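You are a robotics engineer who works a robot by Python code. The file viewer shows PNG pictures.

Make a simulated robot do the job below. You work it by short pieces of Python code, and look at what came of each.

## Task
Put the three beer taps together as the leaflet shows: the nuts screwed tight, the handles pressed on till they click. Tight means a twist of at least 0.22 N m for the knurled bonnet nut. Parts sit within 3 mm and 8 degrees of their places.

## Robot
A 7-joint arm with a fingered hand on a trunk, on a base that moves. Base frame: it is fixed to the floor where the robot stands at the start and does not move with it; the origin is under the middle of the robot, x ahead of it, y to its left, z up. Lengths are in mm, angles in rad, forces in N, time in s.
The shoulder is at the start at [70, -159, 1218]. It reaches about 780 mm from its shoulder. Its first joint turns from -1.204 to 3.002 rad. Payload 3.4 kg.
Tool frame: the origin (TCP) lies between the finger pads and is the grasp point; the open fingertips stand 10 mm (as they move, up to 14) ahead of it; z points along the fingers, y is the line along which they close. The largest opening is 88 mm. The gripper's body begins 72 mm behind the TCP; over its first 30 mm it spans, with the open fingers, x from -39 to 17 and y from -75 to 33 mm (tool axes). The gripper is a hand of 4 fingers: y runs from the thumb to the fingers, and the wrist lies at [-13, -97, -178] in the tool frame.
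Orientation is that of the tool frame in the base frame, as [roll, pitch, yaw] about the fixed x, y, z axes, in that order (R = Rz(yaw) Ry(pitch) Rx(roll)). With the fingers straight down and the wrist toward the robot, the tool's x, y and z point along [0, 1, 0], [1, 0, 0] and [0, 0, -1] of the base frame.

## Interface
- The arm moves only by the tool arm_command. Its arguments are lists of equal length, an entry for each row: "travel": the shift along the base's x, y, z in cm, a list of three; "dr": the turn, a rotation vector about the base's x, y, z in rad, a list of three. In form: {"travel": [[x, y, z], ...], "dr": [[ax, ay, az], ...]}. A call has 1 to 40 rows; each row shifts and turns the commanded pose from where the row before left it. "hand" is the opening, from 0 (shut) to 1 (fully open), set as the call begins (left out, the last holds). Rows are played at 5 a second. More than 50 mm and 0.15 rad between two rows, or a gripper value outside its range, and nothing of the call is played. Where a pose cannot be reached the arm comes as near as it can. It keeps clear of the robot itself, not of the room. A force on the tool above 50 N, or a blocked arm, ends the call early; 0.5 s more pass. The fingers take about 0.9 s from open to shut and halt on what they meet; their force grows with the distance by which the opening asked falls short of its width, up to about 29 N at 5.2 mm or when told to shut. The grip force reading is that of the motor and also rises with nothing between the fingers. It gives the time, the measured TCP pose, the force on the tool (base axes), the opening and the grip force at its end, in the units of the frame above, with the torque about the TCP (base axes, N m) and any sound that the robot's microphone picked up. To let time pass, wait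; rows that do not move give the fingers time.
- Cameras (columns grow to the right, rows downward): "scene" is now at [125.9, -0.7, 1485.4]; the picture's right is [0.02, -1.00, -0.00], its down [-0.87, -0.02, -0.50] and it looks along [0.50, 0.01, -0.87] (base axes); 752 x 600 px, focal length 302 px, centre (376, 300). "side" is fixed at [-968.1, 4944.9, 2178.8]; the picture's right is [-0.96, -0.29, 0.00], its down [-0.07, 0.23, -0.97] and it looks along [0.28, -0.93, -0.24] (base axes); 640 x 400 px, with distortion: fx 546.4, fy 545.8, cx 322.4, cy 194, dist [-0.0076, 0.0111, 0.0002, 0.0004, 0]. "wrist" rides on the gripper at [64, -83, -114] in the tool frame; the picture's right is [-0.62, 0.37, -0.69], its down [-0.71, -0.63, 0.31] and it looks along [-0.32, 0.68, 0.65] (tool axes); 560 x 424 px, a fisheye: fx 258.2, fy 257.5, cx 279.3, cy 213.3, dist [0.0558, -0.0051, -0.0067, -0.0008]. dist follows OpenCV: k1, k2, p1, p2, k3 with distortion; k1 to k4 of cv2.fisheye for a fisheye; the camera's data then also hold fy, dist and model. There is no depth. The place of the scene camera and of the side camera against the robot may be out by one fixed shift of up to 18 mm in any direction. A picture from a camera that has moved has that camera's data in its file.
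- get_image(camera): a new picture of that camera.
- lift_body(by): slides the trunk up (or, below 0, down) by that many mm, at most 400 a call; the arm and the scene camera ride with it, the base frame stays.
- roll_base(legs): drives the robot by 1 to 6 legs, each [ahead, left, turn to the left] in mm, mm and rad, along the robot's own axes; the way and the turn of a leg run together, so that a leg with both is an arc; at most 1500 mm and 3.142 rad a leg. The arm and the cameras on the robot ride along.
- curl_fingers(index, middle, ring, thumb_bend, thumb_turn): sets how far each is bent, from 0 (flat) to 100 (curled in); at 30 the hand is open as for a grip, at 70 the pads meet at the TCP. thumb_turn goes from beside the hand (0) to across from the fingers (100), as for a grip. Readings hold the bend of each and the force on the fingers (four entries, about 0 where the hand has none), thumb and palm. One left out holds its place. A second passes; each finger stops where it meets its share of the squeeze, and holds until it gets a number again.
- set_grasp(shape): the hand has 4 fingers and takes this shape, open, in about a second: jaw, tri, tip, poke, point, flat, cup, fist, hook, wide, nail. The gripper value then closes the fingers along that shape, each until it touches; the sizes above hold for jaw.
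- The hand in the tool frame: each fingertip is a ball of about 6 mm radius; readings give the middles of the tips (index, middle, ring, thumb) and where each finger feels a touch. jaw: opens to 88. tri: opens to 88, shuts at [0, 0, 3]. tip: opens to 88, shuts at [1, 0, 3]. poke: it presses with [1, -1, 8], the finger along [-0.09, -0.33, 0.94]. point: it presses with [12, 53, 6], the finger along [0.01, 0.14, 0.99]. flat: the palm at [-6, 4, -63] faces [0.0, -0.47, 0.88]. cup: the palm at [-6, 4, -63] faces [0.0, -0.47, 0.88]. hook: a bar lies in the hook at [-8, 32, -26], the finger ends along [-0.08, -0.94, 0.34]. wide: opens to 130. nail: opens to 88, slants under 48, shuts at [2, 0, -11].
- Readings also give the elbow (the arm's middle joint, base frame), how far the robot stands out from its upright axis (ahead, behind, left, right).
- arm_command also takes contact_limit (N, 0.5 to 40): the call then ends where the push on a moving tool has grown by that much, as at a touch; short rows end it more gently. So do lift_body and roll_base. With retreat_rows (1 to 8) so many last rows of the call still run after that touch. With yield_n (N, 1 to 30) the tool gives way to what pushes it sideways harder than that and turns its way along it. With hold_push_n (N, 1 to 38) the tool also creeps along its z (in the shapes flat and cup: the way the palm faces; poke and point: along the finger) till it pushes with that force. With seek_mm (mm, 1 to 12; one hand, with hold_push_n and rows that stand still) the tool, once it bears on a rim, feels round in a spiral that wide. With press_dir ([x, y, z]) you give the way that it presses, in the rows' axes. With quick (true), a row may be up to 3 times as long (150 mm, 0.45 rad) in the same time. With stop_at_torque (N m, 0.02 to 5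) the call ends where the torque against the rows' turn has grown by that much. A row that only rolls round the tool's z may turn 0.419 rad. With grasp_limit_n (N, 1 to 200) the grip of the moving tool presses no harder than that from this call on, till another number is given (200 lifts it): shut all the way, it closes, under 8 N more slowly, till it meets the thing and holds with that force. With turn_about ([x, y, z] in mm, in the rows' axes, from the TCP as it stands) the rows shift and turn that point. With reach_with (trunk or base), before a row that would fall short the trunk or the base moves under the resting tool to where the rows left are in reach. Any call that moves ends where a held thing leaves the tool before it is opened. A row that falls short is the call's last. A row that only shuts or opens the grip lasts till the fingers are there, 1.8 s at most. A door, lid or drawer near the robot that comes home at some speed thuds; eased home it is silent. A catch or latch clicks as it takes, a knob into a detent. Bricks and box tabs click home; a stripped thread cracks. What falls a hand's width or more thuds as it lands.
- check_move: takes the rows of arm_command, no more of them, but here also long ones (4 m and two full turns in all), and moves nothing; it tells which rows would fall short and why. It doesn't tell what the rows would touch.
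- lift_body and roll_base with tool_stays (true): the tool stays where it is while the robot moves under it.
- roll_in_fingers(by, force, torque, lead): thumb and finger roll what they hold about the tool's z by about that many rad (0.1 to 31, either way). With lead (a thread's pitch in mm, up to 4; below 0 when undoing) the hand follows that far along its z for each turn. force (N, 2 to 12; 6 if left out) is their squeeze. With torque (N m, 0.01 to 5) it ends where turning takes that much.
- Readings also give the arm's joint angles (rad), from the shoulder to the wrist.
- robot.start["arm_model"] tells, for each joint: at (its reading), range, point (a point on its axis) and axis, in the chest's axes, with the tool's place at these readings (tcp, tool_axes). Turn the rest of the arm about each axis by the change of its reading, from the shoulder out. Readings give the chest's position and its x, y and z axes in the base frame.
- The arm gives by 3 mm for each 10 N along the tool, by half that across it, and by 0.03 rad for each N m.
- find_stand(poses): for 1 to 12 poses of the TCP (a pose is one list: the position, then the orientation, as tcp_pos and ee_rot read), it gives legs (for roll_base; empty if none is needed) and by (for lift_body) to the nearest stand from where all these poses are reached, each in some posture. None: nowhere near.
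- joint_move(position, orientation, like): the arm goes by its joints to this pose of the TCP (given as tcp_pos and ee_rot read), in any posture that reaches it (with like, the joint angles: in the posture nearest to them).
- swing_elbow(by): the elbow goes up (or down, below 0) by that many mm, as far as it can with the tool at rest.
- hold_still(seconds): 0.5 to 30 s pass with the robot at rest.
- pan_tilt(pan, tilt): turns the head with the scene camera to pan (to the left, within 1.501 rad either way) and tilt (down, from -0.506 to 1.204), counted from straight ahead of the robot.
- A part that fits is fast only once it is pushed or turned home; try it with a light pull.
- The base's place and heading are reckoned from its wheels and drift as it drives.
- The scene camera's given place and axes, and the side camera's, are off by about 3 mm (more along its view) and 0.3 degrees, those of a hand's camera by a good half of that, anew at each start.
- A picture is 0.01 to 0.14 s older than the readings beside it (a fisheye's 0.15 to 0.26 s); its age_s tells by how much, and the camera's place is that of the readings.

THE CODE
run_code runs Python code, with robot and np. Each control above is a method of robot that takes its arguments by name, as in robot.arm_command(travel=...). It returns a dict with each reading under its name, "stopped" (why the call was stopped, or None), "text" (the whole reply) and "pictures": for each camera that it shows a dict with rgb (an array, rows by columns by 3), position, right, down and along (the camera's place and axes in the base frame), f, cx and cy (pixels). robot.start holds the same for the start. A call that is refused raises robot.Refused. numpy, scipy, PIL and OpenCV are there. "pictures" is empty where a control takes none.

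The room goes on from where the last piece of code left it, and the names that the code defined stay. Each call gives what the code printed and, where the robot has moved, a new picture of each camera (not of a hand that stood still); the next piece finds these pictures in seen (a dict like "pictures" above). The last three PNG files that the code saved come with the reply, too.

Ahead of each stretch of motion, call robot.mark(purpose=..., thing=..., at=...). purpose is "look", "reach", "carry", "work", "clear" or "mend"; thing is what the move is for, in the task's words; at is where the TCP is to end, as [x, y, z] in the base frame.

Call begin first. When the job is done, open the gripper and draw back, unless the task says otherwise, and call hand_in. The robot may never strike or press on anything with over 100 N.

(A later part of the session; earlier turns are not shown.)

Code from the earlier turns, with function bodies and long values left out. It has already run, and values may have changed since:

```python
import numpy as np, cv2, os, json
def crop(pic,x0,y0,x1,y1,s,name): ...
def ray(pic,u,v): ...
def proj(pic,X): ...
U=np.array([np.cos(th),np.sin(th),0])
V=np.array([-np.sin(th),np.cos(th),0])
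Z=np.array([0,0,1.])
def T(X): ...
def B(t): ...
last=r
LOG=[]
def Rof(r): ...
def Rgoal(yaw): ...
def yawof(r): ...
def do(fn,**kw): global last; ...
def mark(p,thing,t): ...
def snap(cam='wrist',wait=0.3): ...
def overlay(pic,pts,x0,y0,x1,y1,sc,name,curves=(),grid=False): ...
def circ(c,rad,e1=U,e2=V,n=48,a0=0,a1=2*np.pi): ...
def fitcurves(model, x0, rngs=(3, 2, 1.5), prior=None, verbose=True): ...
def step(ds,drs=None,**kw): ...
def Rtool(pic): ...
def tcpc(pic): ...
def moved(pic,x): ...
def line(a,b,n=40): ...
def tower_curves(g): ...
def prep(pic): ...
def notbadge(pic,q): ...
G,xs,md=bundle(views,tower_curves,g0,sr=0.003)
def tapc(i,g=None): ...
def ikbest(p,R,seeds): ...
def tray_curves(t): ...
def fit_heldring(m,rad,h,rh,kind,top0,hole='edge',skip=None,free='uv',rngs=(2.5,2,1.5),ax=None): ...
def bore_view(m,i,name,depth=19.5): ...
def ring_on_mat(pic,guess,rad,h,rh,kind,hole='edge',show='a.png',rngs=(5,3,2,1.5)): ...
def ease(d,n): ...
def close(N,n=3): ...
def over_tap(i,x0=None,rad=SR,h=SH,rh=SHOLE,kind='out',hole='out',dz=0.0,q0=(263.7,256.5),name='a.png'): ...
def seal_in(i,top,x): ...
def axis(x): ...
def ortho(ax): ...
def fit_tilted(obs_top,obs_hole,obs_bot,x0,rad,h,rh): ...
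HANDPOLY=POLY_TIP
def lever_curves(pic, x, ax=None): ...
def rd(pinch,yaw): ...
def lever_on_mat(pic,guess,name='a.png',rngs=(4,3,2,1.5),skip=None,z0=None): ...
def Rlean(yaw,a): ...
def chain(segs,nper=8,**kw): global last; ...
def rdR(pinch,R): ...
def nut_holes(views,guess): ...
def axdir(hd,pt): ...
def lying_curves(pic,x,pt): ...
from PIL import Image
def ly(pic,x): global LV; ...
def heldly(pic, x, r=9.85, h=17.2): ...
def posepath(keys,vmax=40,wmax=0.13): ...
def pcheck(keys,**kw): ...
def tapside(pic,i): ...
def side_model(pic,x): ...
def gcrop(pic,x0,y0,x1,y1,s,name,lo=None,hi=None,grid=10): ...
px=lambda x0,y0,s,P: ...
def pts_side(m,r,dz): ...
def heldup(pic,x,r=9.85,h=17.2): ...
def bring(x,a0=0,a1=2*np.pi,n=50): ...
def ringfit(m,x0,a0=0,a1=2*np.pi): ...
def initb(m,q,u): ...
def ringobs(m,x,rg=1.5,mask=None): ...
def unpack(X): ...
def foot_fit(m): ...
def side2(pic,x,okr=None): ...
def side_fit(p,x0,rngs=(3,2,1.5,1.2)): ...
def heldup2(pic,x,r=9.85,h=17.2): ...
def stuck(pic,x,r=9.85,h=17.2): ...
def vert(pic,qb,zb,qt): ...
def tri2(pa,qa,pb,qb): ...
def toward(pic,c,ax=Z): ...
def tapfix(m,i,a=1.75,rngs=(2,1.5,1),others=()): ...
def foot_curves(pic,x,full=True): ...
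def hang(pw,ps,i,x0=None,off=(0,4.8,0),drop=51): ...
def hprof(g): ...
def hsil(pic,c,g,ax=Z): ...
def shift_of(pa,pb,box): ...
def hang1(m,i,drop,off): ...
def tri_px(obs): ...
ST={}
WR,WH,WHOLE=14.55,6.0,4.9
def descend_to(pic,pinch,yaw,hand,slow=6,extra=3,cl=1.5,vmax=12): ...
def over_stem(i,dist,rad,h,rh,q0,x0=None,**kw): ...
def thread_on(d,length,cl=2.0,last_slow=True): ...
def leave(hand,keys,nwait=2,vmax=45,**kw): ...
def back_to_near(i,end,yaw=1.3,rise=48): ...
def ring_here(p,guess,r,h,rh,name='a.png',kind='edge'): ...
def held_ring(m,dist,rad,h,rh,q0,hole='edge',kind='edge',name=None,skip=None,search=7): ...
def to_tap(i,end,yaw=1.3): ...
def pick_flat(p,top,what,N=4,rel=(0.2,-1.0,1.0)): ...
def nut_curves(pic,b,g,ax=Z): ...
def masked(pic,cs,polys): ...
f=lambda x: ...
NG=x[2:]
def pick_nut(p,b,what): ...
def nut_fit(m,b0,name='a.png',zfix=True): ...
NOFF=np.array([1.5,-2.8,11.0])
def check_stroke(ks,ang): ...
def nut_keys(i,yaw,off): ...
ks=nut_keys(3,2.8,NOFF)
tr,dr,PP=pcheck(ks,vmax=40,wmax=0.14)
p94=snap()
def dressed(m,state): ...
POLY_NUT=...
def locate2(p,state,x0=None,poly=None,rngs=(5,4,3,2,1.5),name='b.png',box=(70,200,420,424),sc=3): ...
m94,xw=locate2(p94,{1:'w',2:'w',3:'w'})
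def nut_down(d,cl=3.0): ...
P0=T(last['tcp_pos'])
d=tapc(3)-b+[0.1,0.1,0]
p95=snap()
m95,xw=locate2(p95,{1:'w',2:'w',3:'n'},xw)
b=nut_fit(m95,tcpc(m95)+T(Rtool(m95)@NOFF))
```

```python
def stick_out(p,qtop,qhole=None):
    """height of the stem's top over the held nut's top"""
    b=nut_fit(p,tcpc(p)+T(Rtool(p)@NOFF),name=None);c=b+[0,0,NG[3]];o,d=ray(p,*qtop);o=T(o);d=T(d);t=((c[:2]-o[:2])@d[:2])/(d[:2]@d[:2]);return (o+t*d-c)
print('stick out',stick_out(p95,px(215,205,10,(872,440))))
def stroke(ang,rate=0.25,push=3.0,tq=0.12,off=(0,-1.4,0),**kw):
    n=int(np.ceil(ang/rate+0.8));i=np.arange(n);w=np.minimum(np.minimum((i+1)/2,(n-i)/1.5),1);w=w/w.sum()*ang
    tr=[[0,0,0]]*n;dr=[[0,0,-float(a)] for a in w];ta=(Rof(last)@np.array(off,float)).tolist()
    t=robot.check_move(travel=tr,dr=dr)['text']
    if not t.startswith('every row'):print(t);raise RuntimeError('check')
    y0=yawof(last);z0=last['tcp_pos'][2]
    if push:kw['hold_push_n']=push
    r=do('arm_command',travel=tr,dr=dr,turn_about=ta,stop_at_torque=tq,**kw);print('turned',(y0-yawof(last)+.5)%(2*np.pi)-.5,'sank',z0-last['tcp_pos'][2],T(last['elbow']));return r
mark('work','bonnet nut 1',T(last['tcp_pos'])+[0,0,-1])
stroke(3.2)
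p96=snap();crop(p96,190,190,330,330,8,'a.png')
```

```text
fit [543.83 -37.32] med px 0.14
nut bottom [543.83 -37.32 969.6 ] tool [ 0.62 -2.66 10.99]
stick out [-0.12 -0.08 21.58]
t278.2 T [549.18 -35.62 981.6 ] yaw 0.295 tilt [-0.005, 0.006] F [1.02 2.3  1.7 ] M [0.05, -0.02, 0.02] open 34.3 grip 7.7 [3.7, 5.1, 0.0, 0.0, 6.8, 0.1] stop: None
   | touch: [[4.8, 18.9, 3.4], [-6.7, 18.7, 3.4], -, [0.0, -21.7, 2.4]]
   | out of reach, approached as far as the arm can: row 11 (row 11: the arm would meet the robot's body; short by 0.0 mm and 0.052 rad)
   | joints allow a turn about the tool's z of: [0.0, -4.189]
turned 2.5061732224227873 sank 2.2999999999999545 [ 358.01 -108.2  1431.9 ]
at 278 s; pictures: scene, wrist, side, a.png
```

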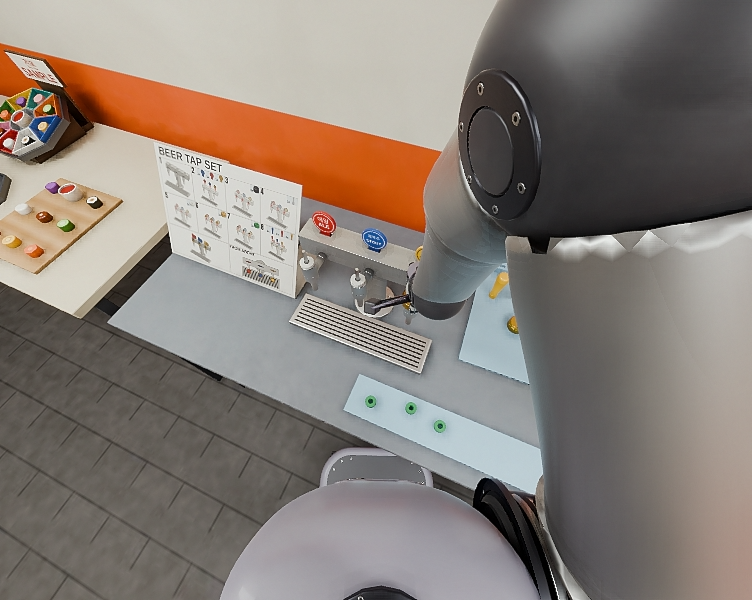

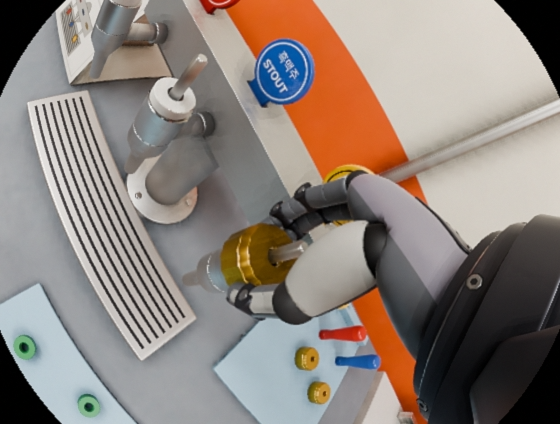

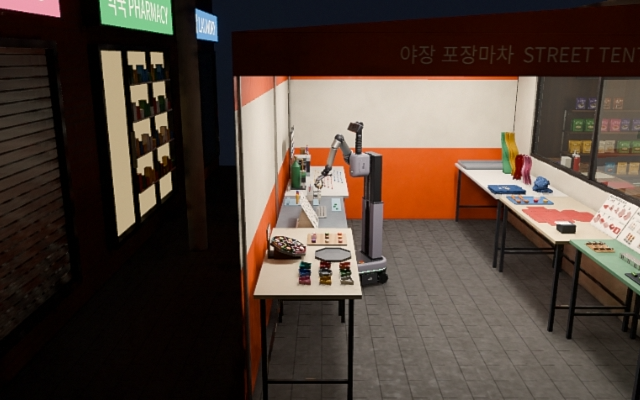

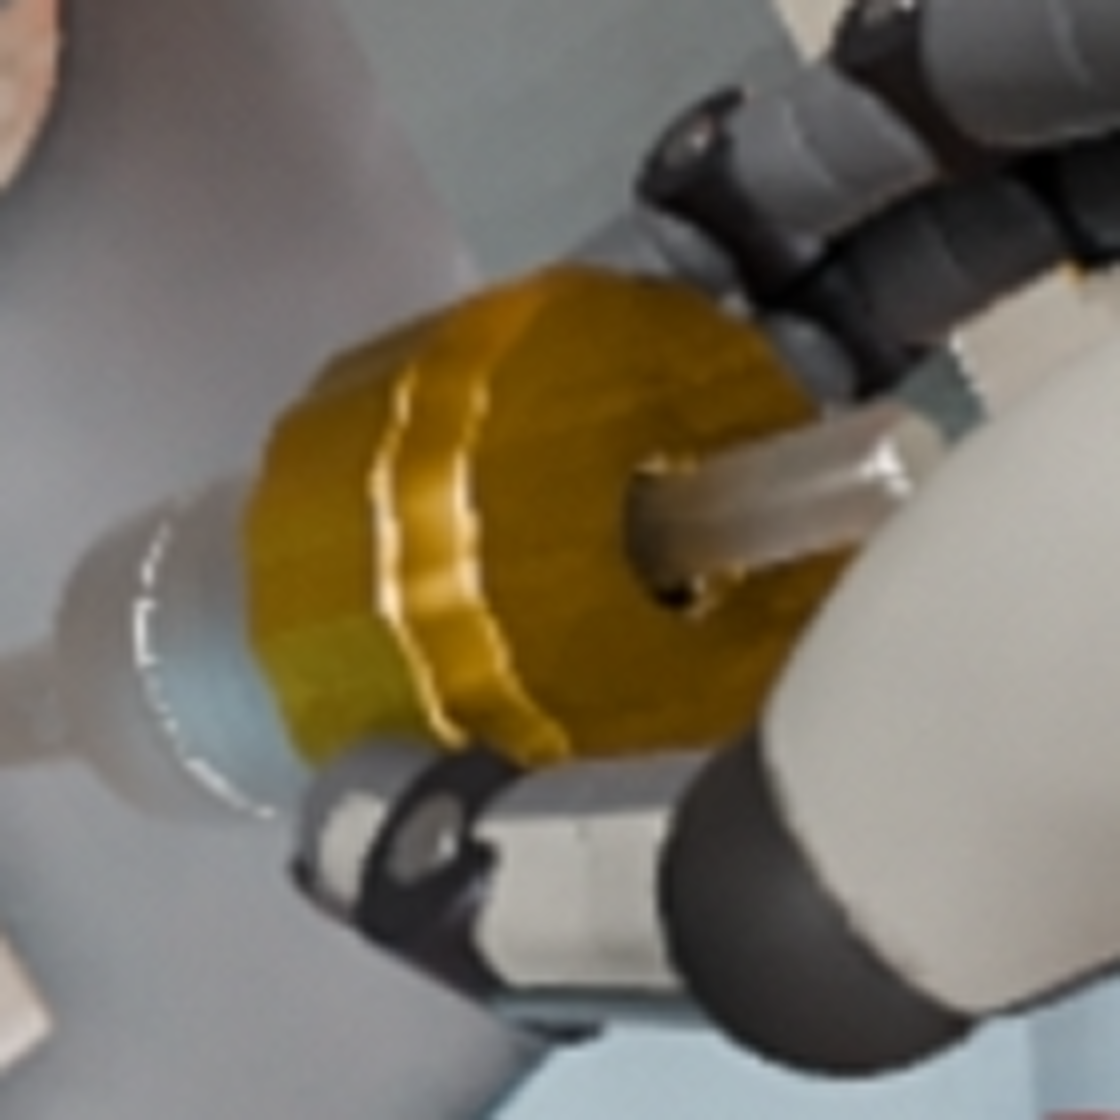

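```python
print('stick out',stick_out(p96,px(190,190,8,(912,447))));print(last['joint angles'])
def rollrows(ang,rate=0.4):
    n=int(np.ceil(abs(ang)/rate+0.8));i=np.arange(n);w=np.minimum(np.minimum((i+1)/2,(n-i)/1.5),1);w=w/w.sum()*ang;return w
for up,down in ((3.0,3.0),(3.4,4.0)):
    a=rollrows(up);b_=rollrows(down)
    dr=[[0,0,float(x)] for x in a]+[[0,0,-float(x)] for x in b_];print(robot.check_move(travel=[[0,0,0]]*len(dr),dr=dr)['text'][:250])
```

```text
fit [546.46 -34.22] med px 0.23
nut bottom [546.46 -34.22 969.54] tool [ 0.84 -2.57 11.  ]
stick out [ 0.36  1.03 23.44]
[2.634, -0.318, 0.236, 2.327, 0.33, 0.361, 0.124]
every row is in reach
fingertips at the last pose, as now bent (base frame): [[549.0, 144.0, 980.0], [558.0, 131.0, 980.0], [544.0, 105.0, 1038.0], [512.0, 111.0, 981.0]]
every row is in reach
fingertips at the last pose, as now bent (base frame): [[557.0, 133.0, 980.0], [557.0, 118.0, 980.0], [531.0, 104.0, 1038.0], [508.0, 126.0, 981.0]]
at 278 s; pictures: scene, wrist, side
```

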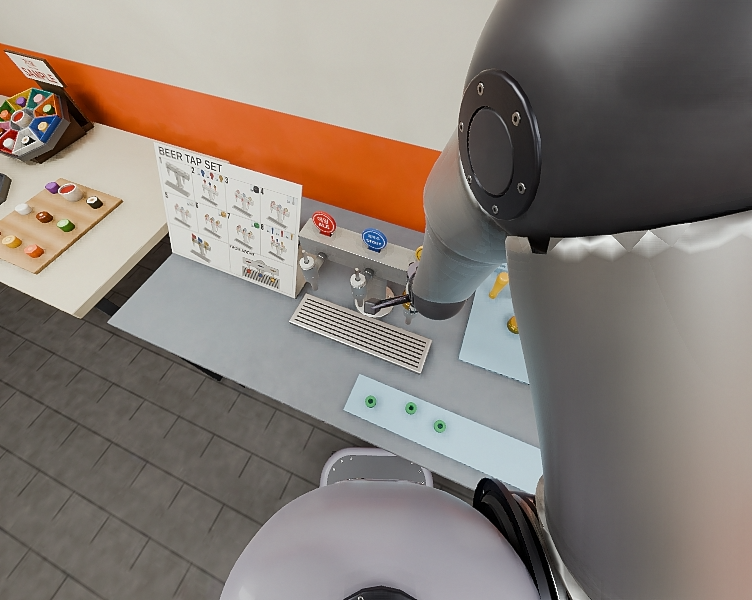

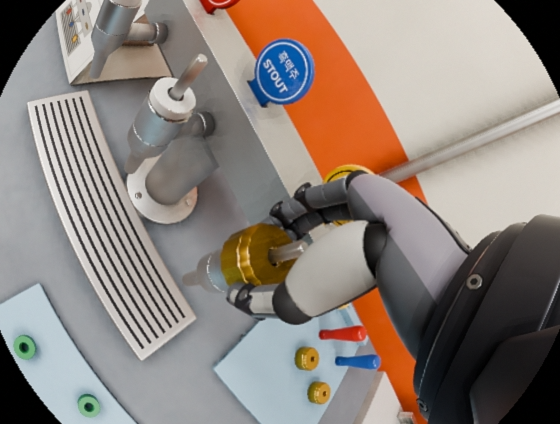

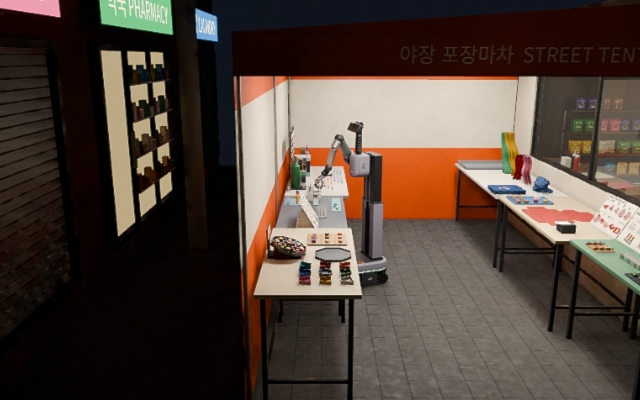

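```python
def yawc():
    y=yawof(last);return y if y>-1.5 else y+2*np.pi
def wind_back(to,off=(0,-1.4,0),hand=0.62):
    w=rollrows(to-yawc(),0.4);dr=[[0,0,0]]*2+[[0,0,float(a)] for a in w];tr=[[0,0,0]]*len(dr)
    t=robot.check_move(travel=tr,dr=dr)['text']
    if not t.startswith('every row'):print(t);raise RuntimeError('check')
    return do('arm_command',travel=tr,dr=dr,hand=hand,turn_about=(Rof(last)@np.array(off,float)).tolist())
def screw(to,lead=0.45,rate=0.3,tq=0.12,N=8,off=(0,-1.4,0),grip=True):
    y0=yawc();z0=last['tcp_pos'][2];w=rollrows(y0-to,rate);k=3 if grip else 0
    dr=[[0,0,0]]*k+[[0,0,-float(a)] for a in w];tr=[[0,0,0]]*k+[[0,0,-float(a)*lead/10] for a in w]
    t=robot.check_move(travel=tr,dr=dr)['text']
    if not t.startswith('every row'):print(t);raise RuntimeError('check')
    r=do('arm_command',travel=tr,dr=dr,hand=0,grasp_limit_n=N,stop_at_torque=tq,turn_about=(Rof(last)@np.array(off,float)).tolist())
    print('turned %.2f sank %.1f'%(y0-yawc(),z0-last['tcp_pos'][2]),T(last['elbow']).round(0));return r
mark('work','bonnet nut 1',T(last['tcp_pos']))
wind_back(3.6);print(T(last['elbow']))
p97=snap();crop(p97,190,190,330,330,8,'b.png')
```

```text
t282.1 T [546.26 -36.61 981.4 ] yaw -2.683 tilt [0.003, -0.001] F [-0.07  0.12 -0.3 ] M [-0.02, 0.0, -0.03] open 53.7 grip 0.1 [0.1, 0.0, 0.1, 0.0, 0.1, 0.0] stop: None
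   | joints allow a turn about the tool's z of: [3.142, -1.047]
[ 524.42 -235.31 1264.  ]
at 282 s; pictures: scene, wrist, side, b.png
```

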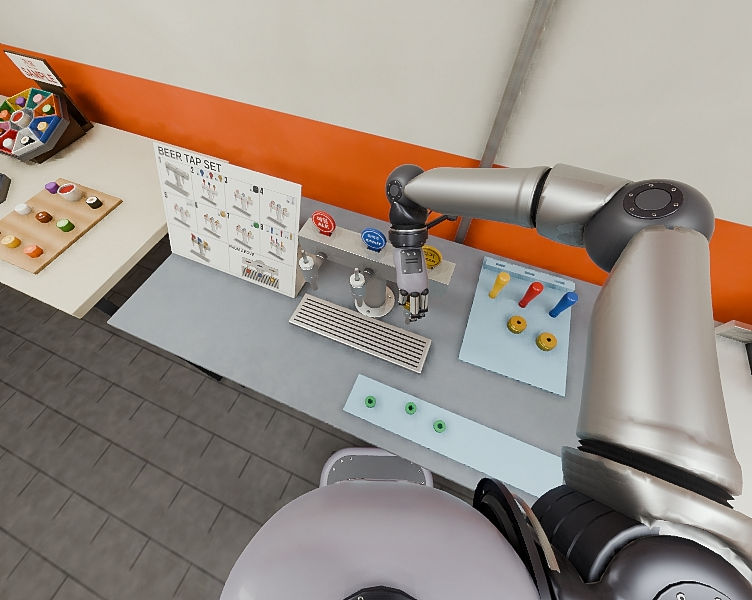

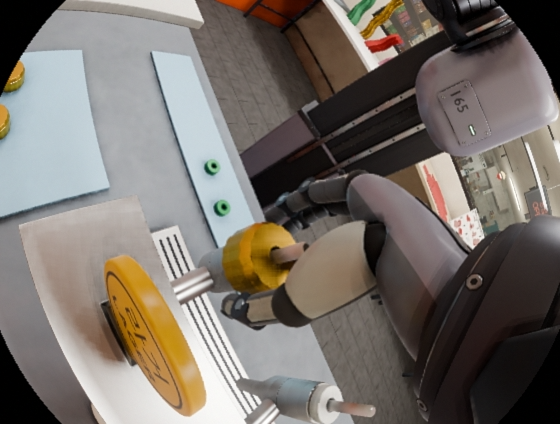

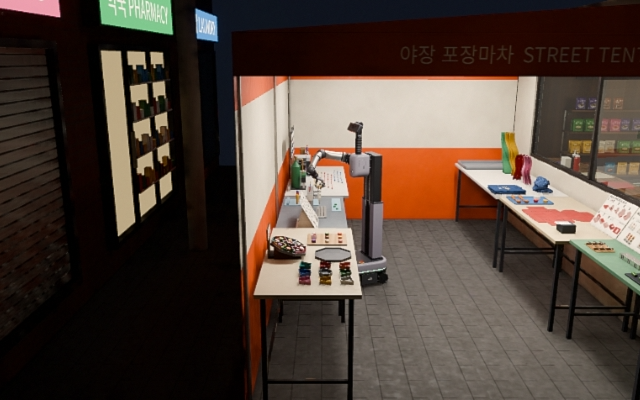

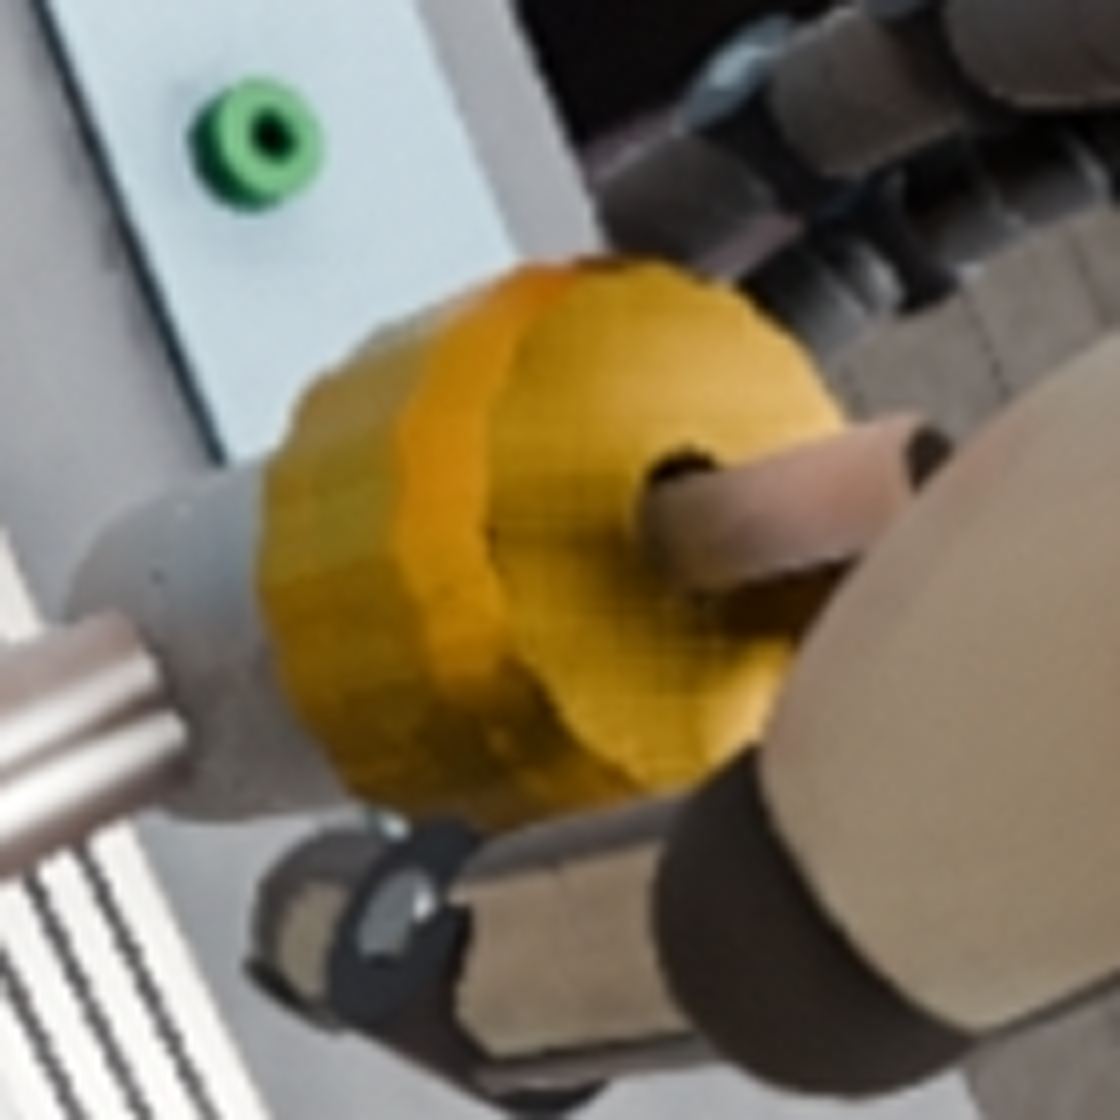

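```python
screw(-0.3)
p98=snap();crop(p98,190,190,330,330,8,'b.png')
```

```text
t287.3 T [547.43 -36.24 979.3 ] yaw -0.299 tilt [-0.004, 0.005] F [1.52 1.21 0.  ] M [-0.01, -0.02, 0.01] open 35.4 grip 5.6 [2.5, 2.4, 0.0, 0.0, 4.0, 0.0] stop: None
   | touch: [[6.1, 18.2, 2.8], [-6.2, 17.5, 3.3], -, [0.2, -21.1, 2.1]]
   | joints allow a turn about the tool's z of: [5.061, -4.887]
turned 3.90 sank 2.1 [ 435. -172. 1410.]
at 287 s; pictures: scene, wrist, side, b.png
```

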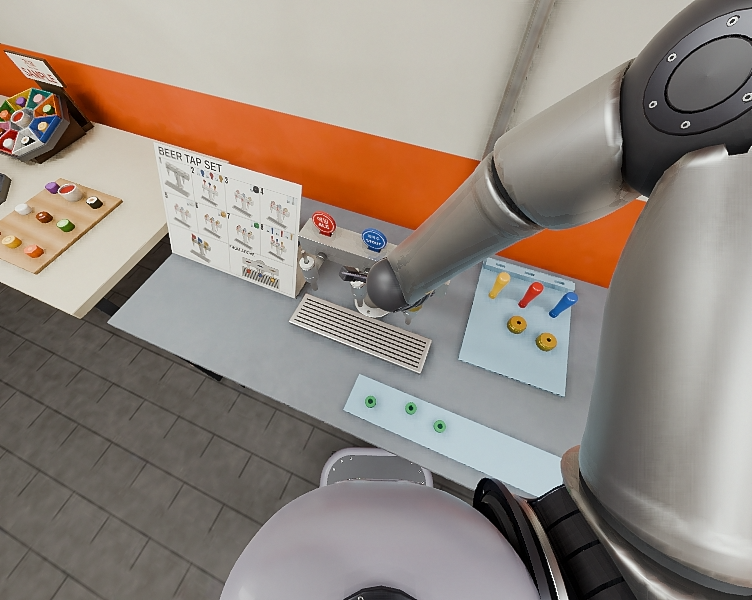

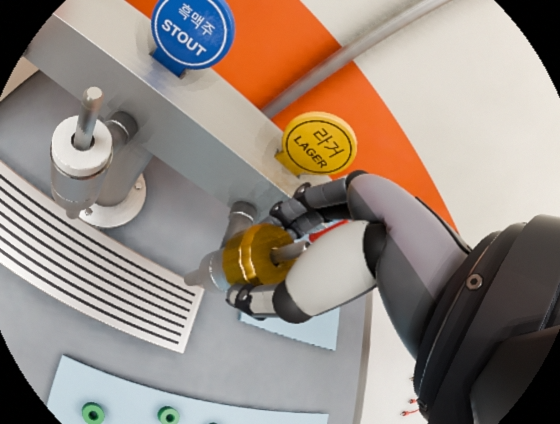

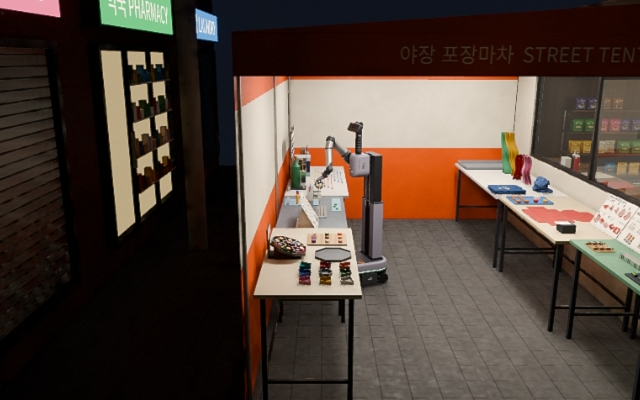

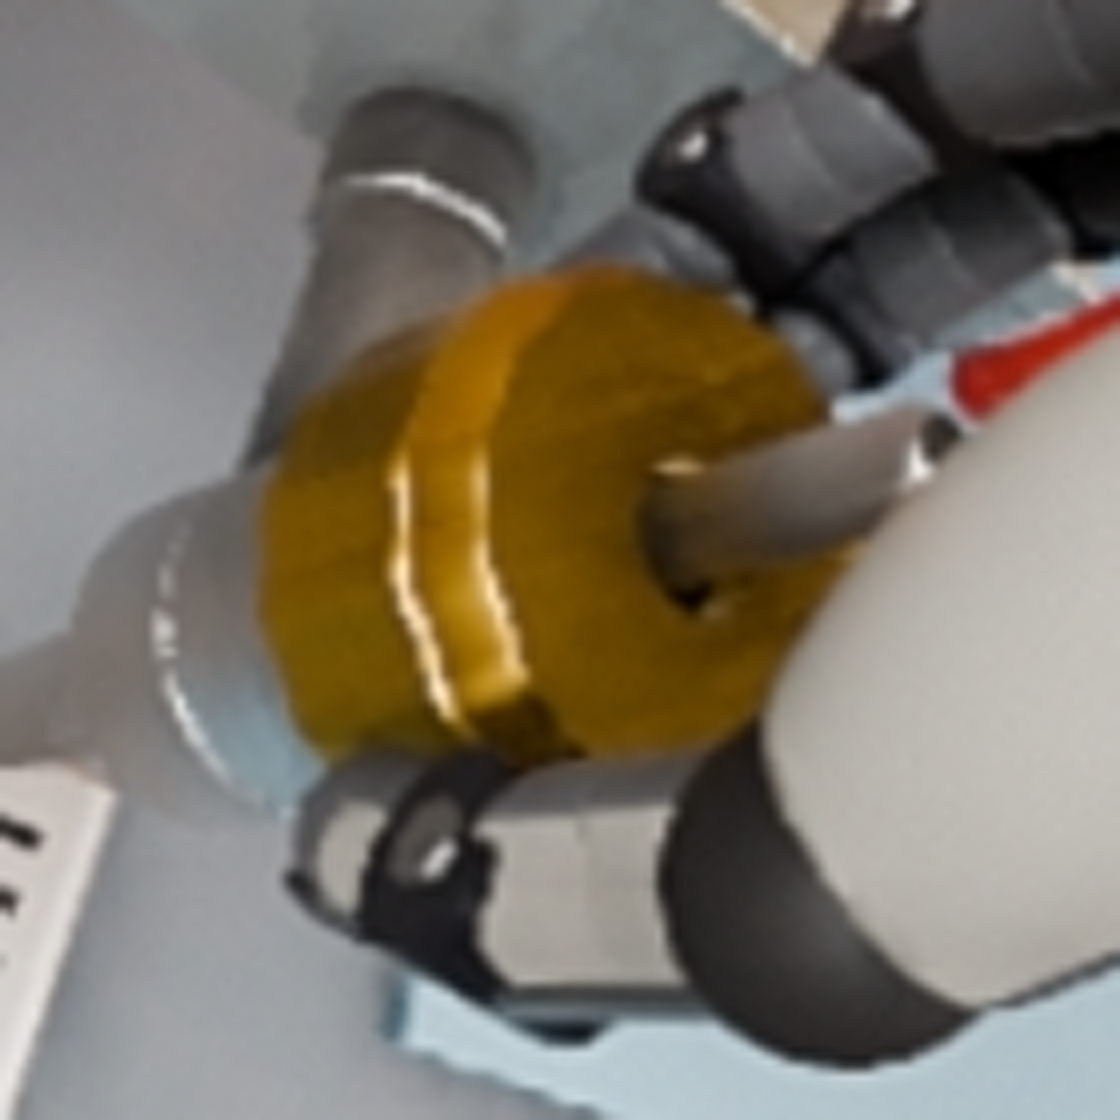

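```python
mark('work','bonnet nut on tap 3',T(last['tcp_pos'])+[0,0,-1.5])
wind_back(3.6)
r=screw(-0.3)
print(r['stopped'],r['wrist_torque'],r['contact_force'],r['fingertips'])
p99=snap();crop(p99,150,130,400,320,4,'a.png') if False else None
```

```text
t292.1 T [545.52 -35.97 980.5 ] yaw -2.683 tilt [0.004, -0.005] F [ 0.97 -0.92  0.4 ] M [0.0, 0.01, 0.0] open 54.6 grip 0.0 [0.0, 0.0, 0.0, 0.0, 0.0, 0.0] stop: None
   | joints allow a turn about the tool's z of: [6.283, -1.047]
t296.8 T [547.43 -36.24 979.3 ] yaw -0.299 tilt [0.0, 0.003] F [1.35 1.68 0.  ] M [0.02, -0.01, 0.03] open 34.7 grip 5.9 [2.7, 4.2, 0.0, 0.0, 4.7, 0.1] stop: None
   | touch: [[6.1, 18.0, 3.1], [-5.8, 18.7, 4.3], -, [-0.9, -22.8, 2.8]]
   | joints allow a turn about the tool's z of: [5.061, -4.887]
turned 3.90 sank 1.2 [ 422. -154. 1418.]
None [0.02, -0.01, 0.03] [0.8, 2.0, 0.0] [[6.5, 21.5, 2.3], [-6.7, 21.9, 4.0], [-21.9, -4.5, -54.3], [1.2, -27.3, 3.7]]
at 297 s; pictures: scene, wrist, side
```

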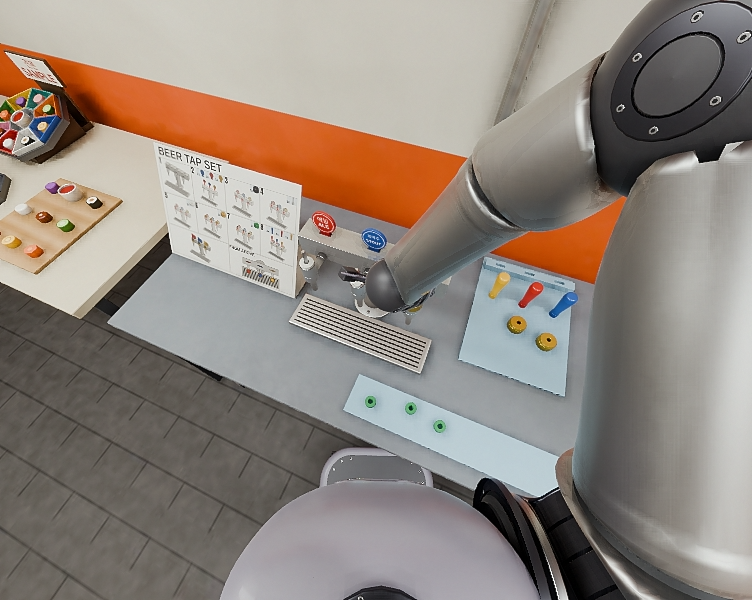

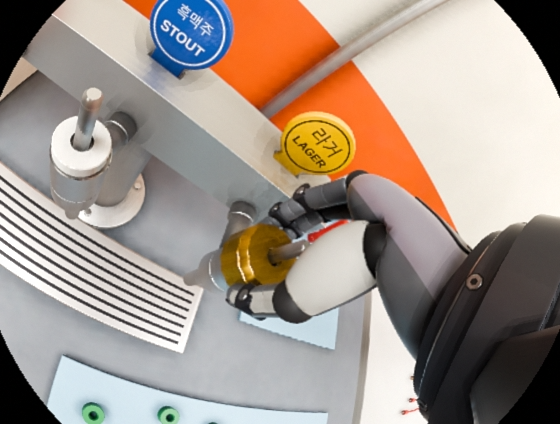

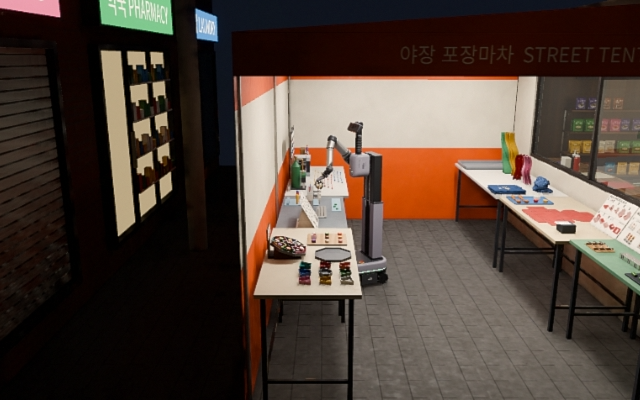

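```python
a=cv2.resize(p98['rgb'][190:320,190:340],None,fx=6,fy=6,interpolation=cv2.INTER_CUBIC);b=cv2.resize(p99['rgb'][190:320,190:340],None,fx=6,fy=6,interpolation=cv2.INTER_CUBIC)
Image.fromarray(np.hstack([a,b])).save('a.png')
for p in(p98,p99):
    print(tcpc(p),T(p['tcp']));bb=nut_fit(p,tcpc(p)+T(Rtool(p)@NOFF),name=None)
for l in LOG[-5:]:print(l[0],{k:(np.round(np.sum(v,0),2) if k in('travel','dr') else v) for k,v in l[1].items()},T(l[2]['tcp_pos']),l[2]['contact_force'])
```

```text
[550.52 -36.65 977.03] [547.43 -36.24 979.3 ]
fit [548.79 -36.37] med px 0.20
nut bottom [548.79 -36.37 966.05] tool [-0.33 -1.7  10.98]
[549.01 -36.81 977.75] [547.43 -36.24 979.3 ]
fit [546.76 -35.25] med px 0.14
nut bottom [546.76 -35.25 966.76] tool [ 0.77 -2.62 11.  ]
arm_command {'travel': array([0, 0, 0]), 'dr': array([ 0. ,  0. , -3.2]), 'turn_about': [1.3986311661917326, -0.06185377479629635, 0.002229686211713586], 'stop_at_torque': 0.12, 'hold_push_n': 3.0} [549.18 -35.62 981.6 ] [0.3, 2.5, 1.7]
arm_command {'travel': array([0, 0, 0]), 'dr': array([0.  , 0.  , 3.31]), 'hand': 0.62, 'turn_about': [-1.1623604926839433, -0.7803235937042059, 0.003629622031755227]} [546.26 -36.61 981.4 ] [-0.1, 0.1, -0.3]
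arm_command {'travel': array([ 0.  ,  0.  , -0.18]), 'dr': array([ 0. ,  0. , -3.9]), 'hand': 0, 'grasp_limit_n': 8, 'stop_at_torque': 0.12, 'turn_about': [1.0197671431143749, 0.9591985191165578, 0.0036297036998911092]} [547.43 -36.24 979.3 ] [1.1, 1.6, 0.0]
arm_command {'travel': array([0, 0, 0]), 'dr': array([0. , 0. , 3.9]), 'hand': 0.62, 'turn_about': [-1.3999727196707947, 0.003883472696204895, 0.007829611572454296]} [545.52 -35.97 980.5 ] [1.2, -0.6, 0.4]
arm_command {'travel': array([ 0.  ,  0.  , -0.18]), 'dr': array([ 0. ,  0. , -3.9]), 'hand': 0, 'grasp_limit_n': 8, 'stop_at_torque': 0.12, 'turn_about': [1.0197650849218654, 0.9592049833734112, 0.002229673948348469]} [547.43 -36.24 979.3 ] [0.8, 2.0, 0.0]
at 297 s; pictures: a.png
```

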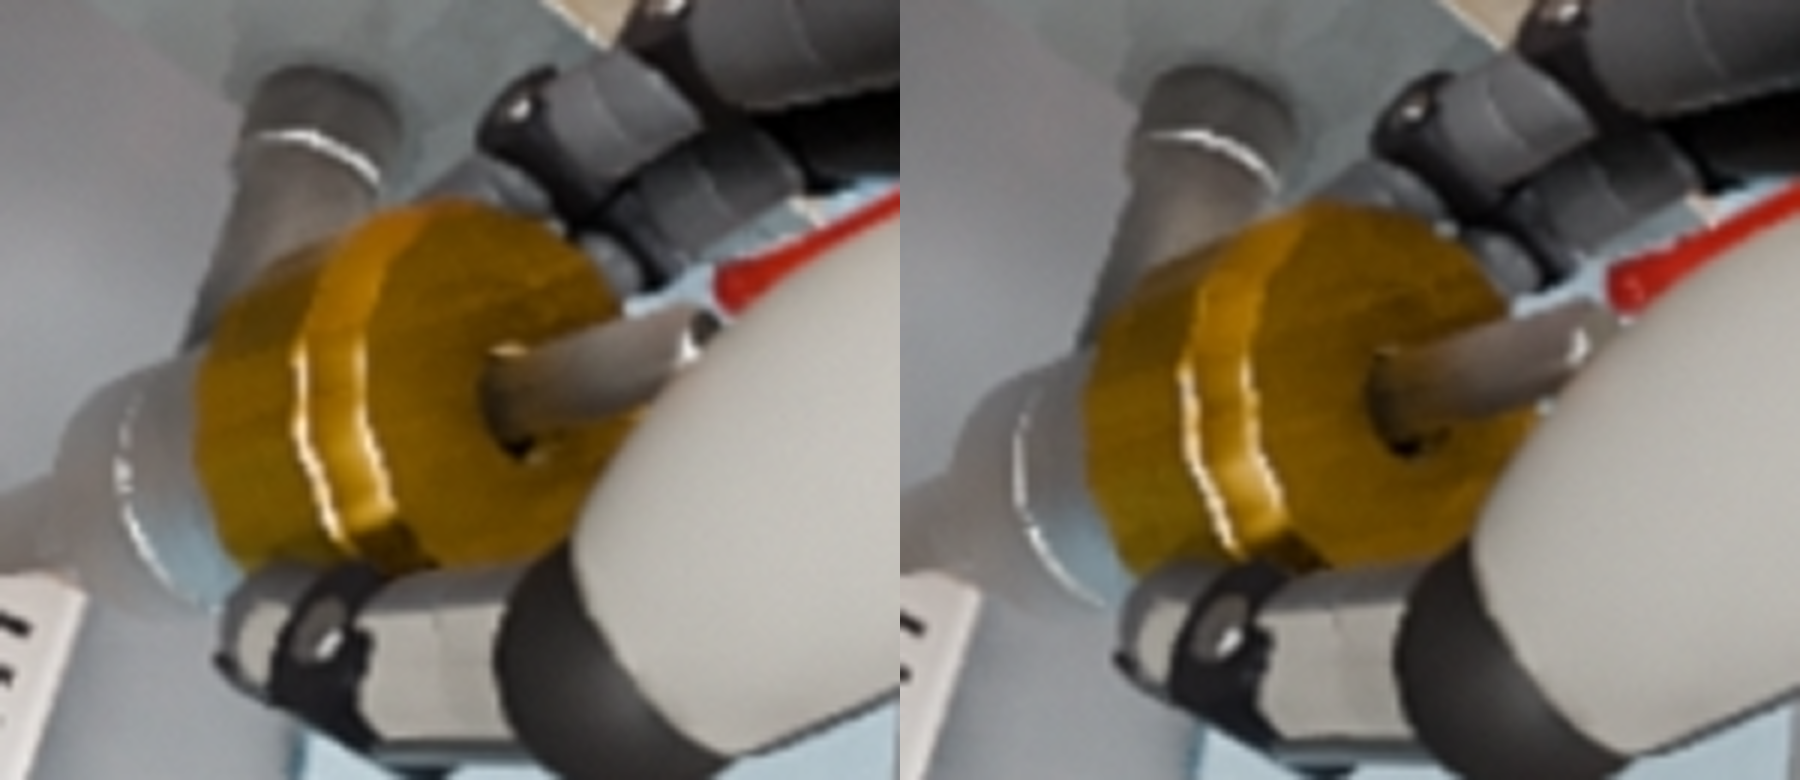

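```python
wind_back(3.6)
r=screw(-0.3)
print(r['stopped'],r['wrist_torque'],r['contact_force'],r['fingertips'])
p100=snap()
a=cv2.resize(p99['rgb'][190:320,190:340],None,fx=6,fy=6,interpolation=cv2.INTER_CUBIC);b=cv2.resize(p100['rgb'][190:320,190:340],None,fx=6,fy=6,interpolation=cv2.INTER_CUBIC)
Image.fromarray(np.hstack([a,b])).save('a.png')
```

```text
t300.8 T [545.28 -36.42 980.1 ] yaw -2.683 tilt [-0.0, 0.002] F [0.24 0.45 0.2 ] M [0.0, 0.02, 0.0] open 55.4 grip 0.1 [0.0, 0.1, 0.0, 0.0, 0.0, 0.0] stop: None
   | joints allow a turn about the tool's z of: [6.283, -1.047]
t305.6 T [547.99 -37.45 979.4 ] yaw -0.299 tilt [-0.001, 0.003] F [ 1.88 -1.72  0.2 ] M [-0.02, -0.01, 0.04] open 33.0 grip 8.5 [4.5, 5.1, 0.0, 0.0, 6.9, 0.0] stop: None
   | touch: [[6.2, 17.8, 2.6], [-5.0, 17.9, 4.0], -, [1.6, -23.3, 3.4]]
   | joints allow a turn about the tool's z of: [5.061, -4.887]
turned 3.90 sank 0.7 [ 412. -146. 1420.]
None [-0.02, -0.01, 0.04] [2.3, -1.1, 0.2] [[6.6, 21.6, 3.1], [-6.9, 20.9, 4.0], [-21.6, -3.5, -54.4], [-0.3, -27.1, 3.1]]
at 306 s; pictures: scene, wrist, side, a.png
```

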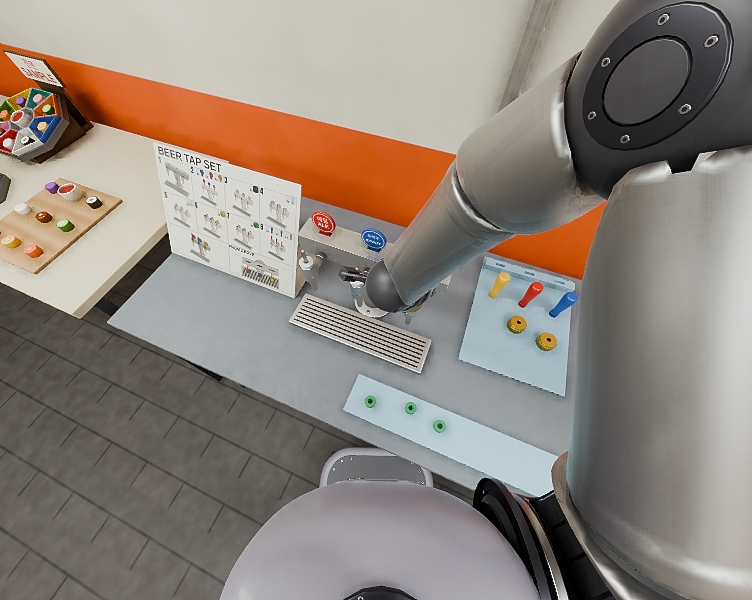

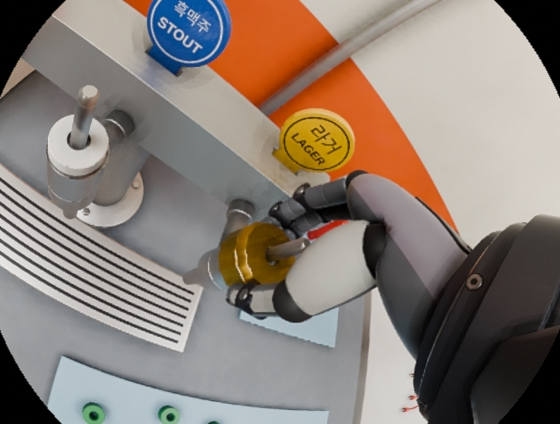

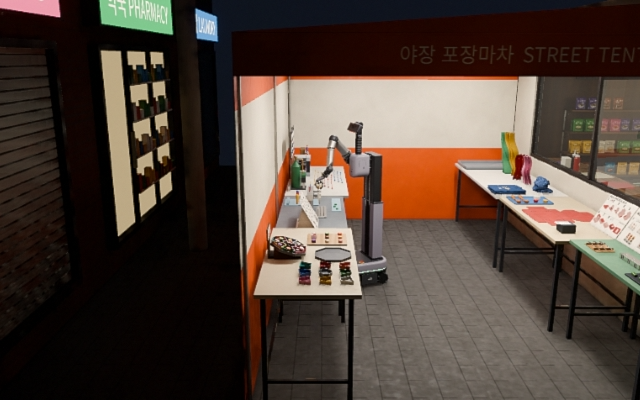

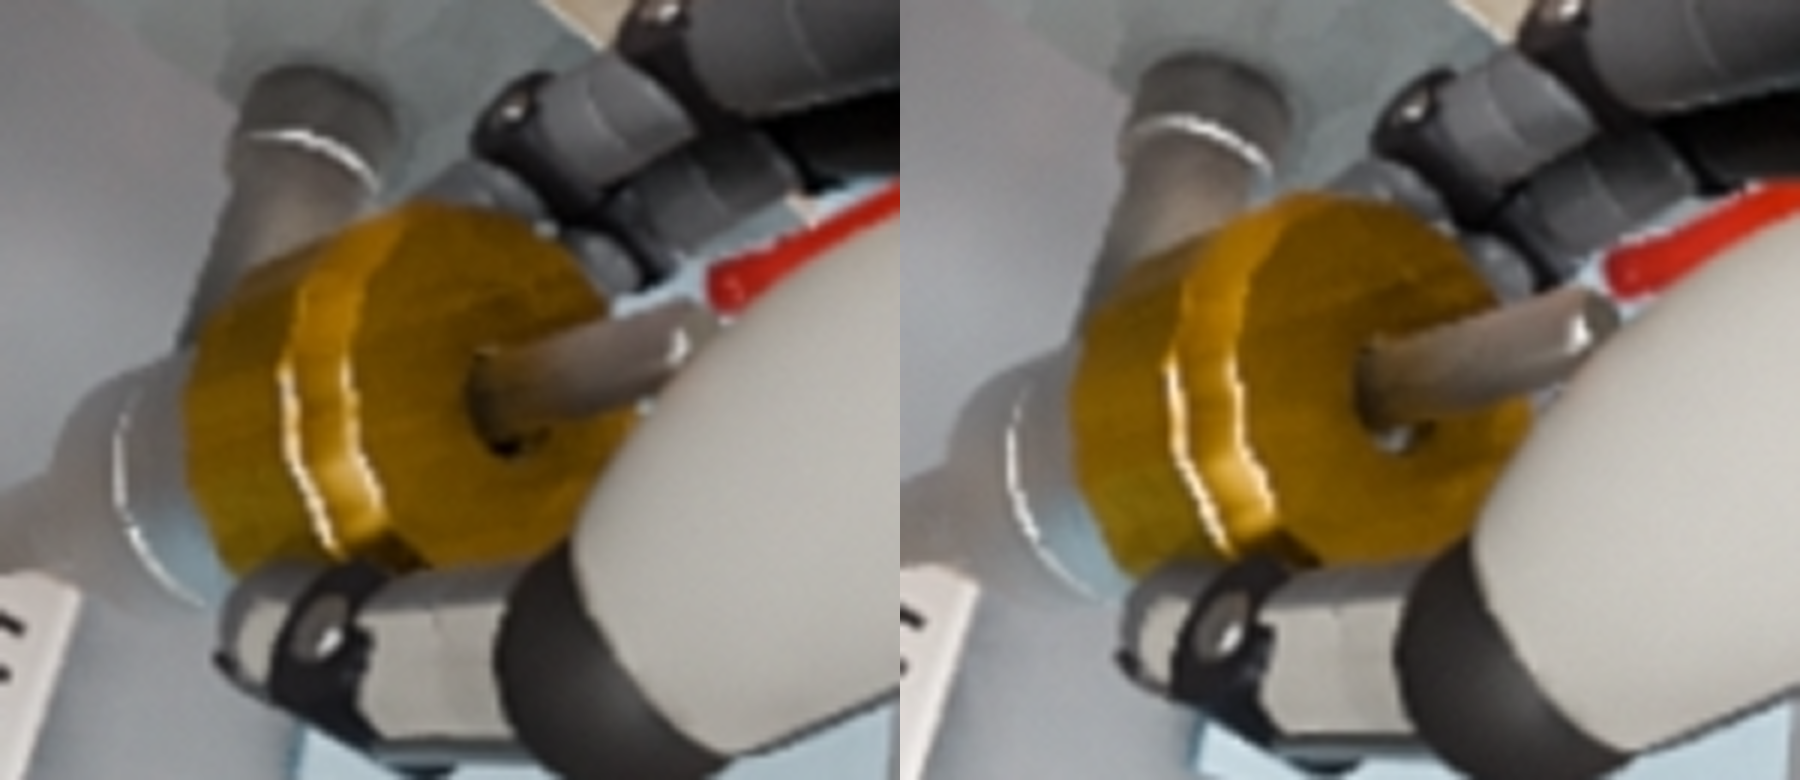

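```python
def wind_back(to,off=(0,-1.4,0),hand=0.62,sh=(0,0,0)):
    w=rollrows(to-yawc(),0.4);dr=[[0,0,0]]*2+[[0,0,float(a)] for a in w];tr=[[0,0,0]]*len(dr)
    tr[2]=(B(np.array(sh,float))/10).tolist()
    t=robot.check_move(travel=tr,dr=dr)['text']
    if not t.startswith('every row'):print(t);raise RuntimeError('check')
    return do('arm_command',travel=tr,dr=dr,hand=hand,turn_about=(Rof(last)@np.array(off,float)).tolist())
wind_back(3.6,sh=(0,0,-1.5))
r=screw(-0.3,rate=0.22,N=10)
print(r['stopped'],r['wrist_torque'],r['contact_force'],r['fingertips'])
p101=snap()
def pair(pa,pb):
    a=cv2.resize(pa['rgb'][190:320,190:340],None,fx=6,fy=6,interpolation=cv2.INTER_CUBIC);b=cv2.resize(pb['rgb'][190:320,190:340],None,fx=6,fy=6,interpolation=cv2.INTER_CUBIC)
    Image.fromarray(np.hstack([a,b])).save('a.png')
pair(p100,p101)
```

```text
t309.6 T [545.38 -36.76 977.1 ] yaw -2.685 tilt [-0.001, 0.001] F [ 0.27  0.54 -0.4 ] M [-0.03, -0.04, 0.02] open 57.3 grip 0.1 [0.0, 0.0, 0.0, 0.0, 0.0, 0.0] stop: None
   | joints allow a turn about the tool's z of: [6.283, -1.047]
t315.3 T [547.9  -36.07 975.3 ] yaw -0.299 tilt [-0.001, 0.002] F [ 1.14 -1.39  1.5 ] M [0.01, 0.04, 0.06] open 34.2 grip 10.4 [5.5, 4.5, 0.0, 0.0, 8.3, 0.0] stop: None
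   | touch: [[6.4, 18.5, 2.6], [-5.7, 18.0, 2.9], -, [1.2, -21.2, 2.4]]
   | joints allow a turn about the tool's z of: [5.061, -4.887]
turned 3.90 sank 1.8 [ 402. -132. 1422.]
None [0.01, 0.04, 0.06] [1.5, -1.0, 1.5] [[7.8, 20.3, 2.4], [-7.3, 21.8, 3.1], [-21.0, -3.9, -54.5], [-0.2, -25.8, 3.4]]
at 315 s; pictures: scene, wrist, side, a.png
```

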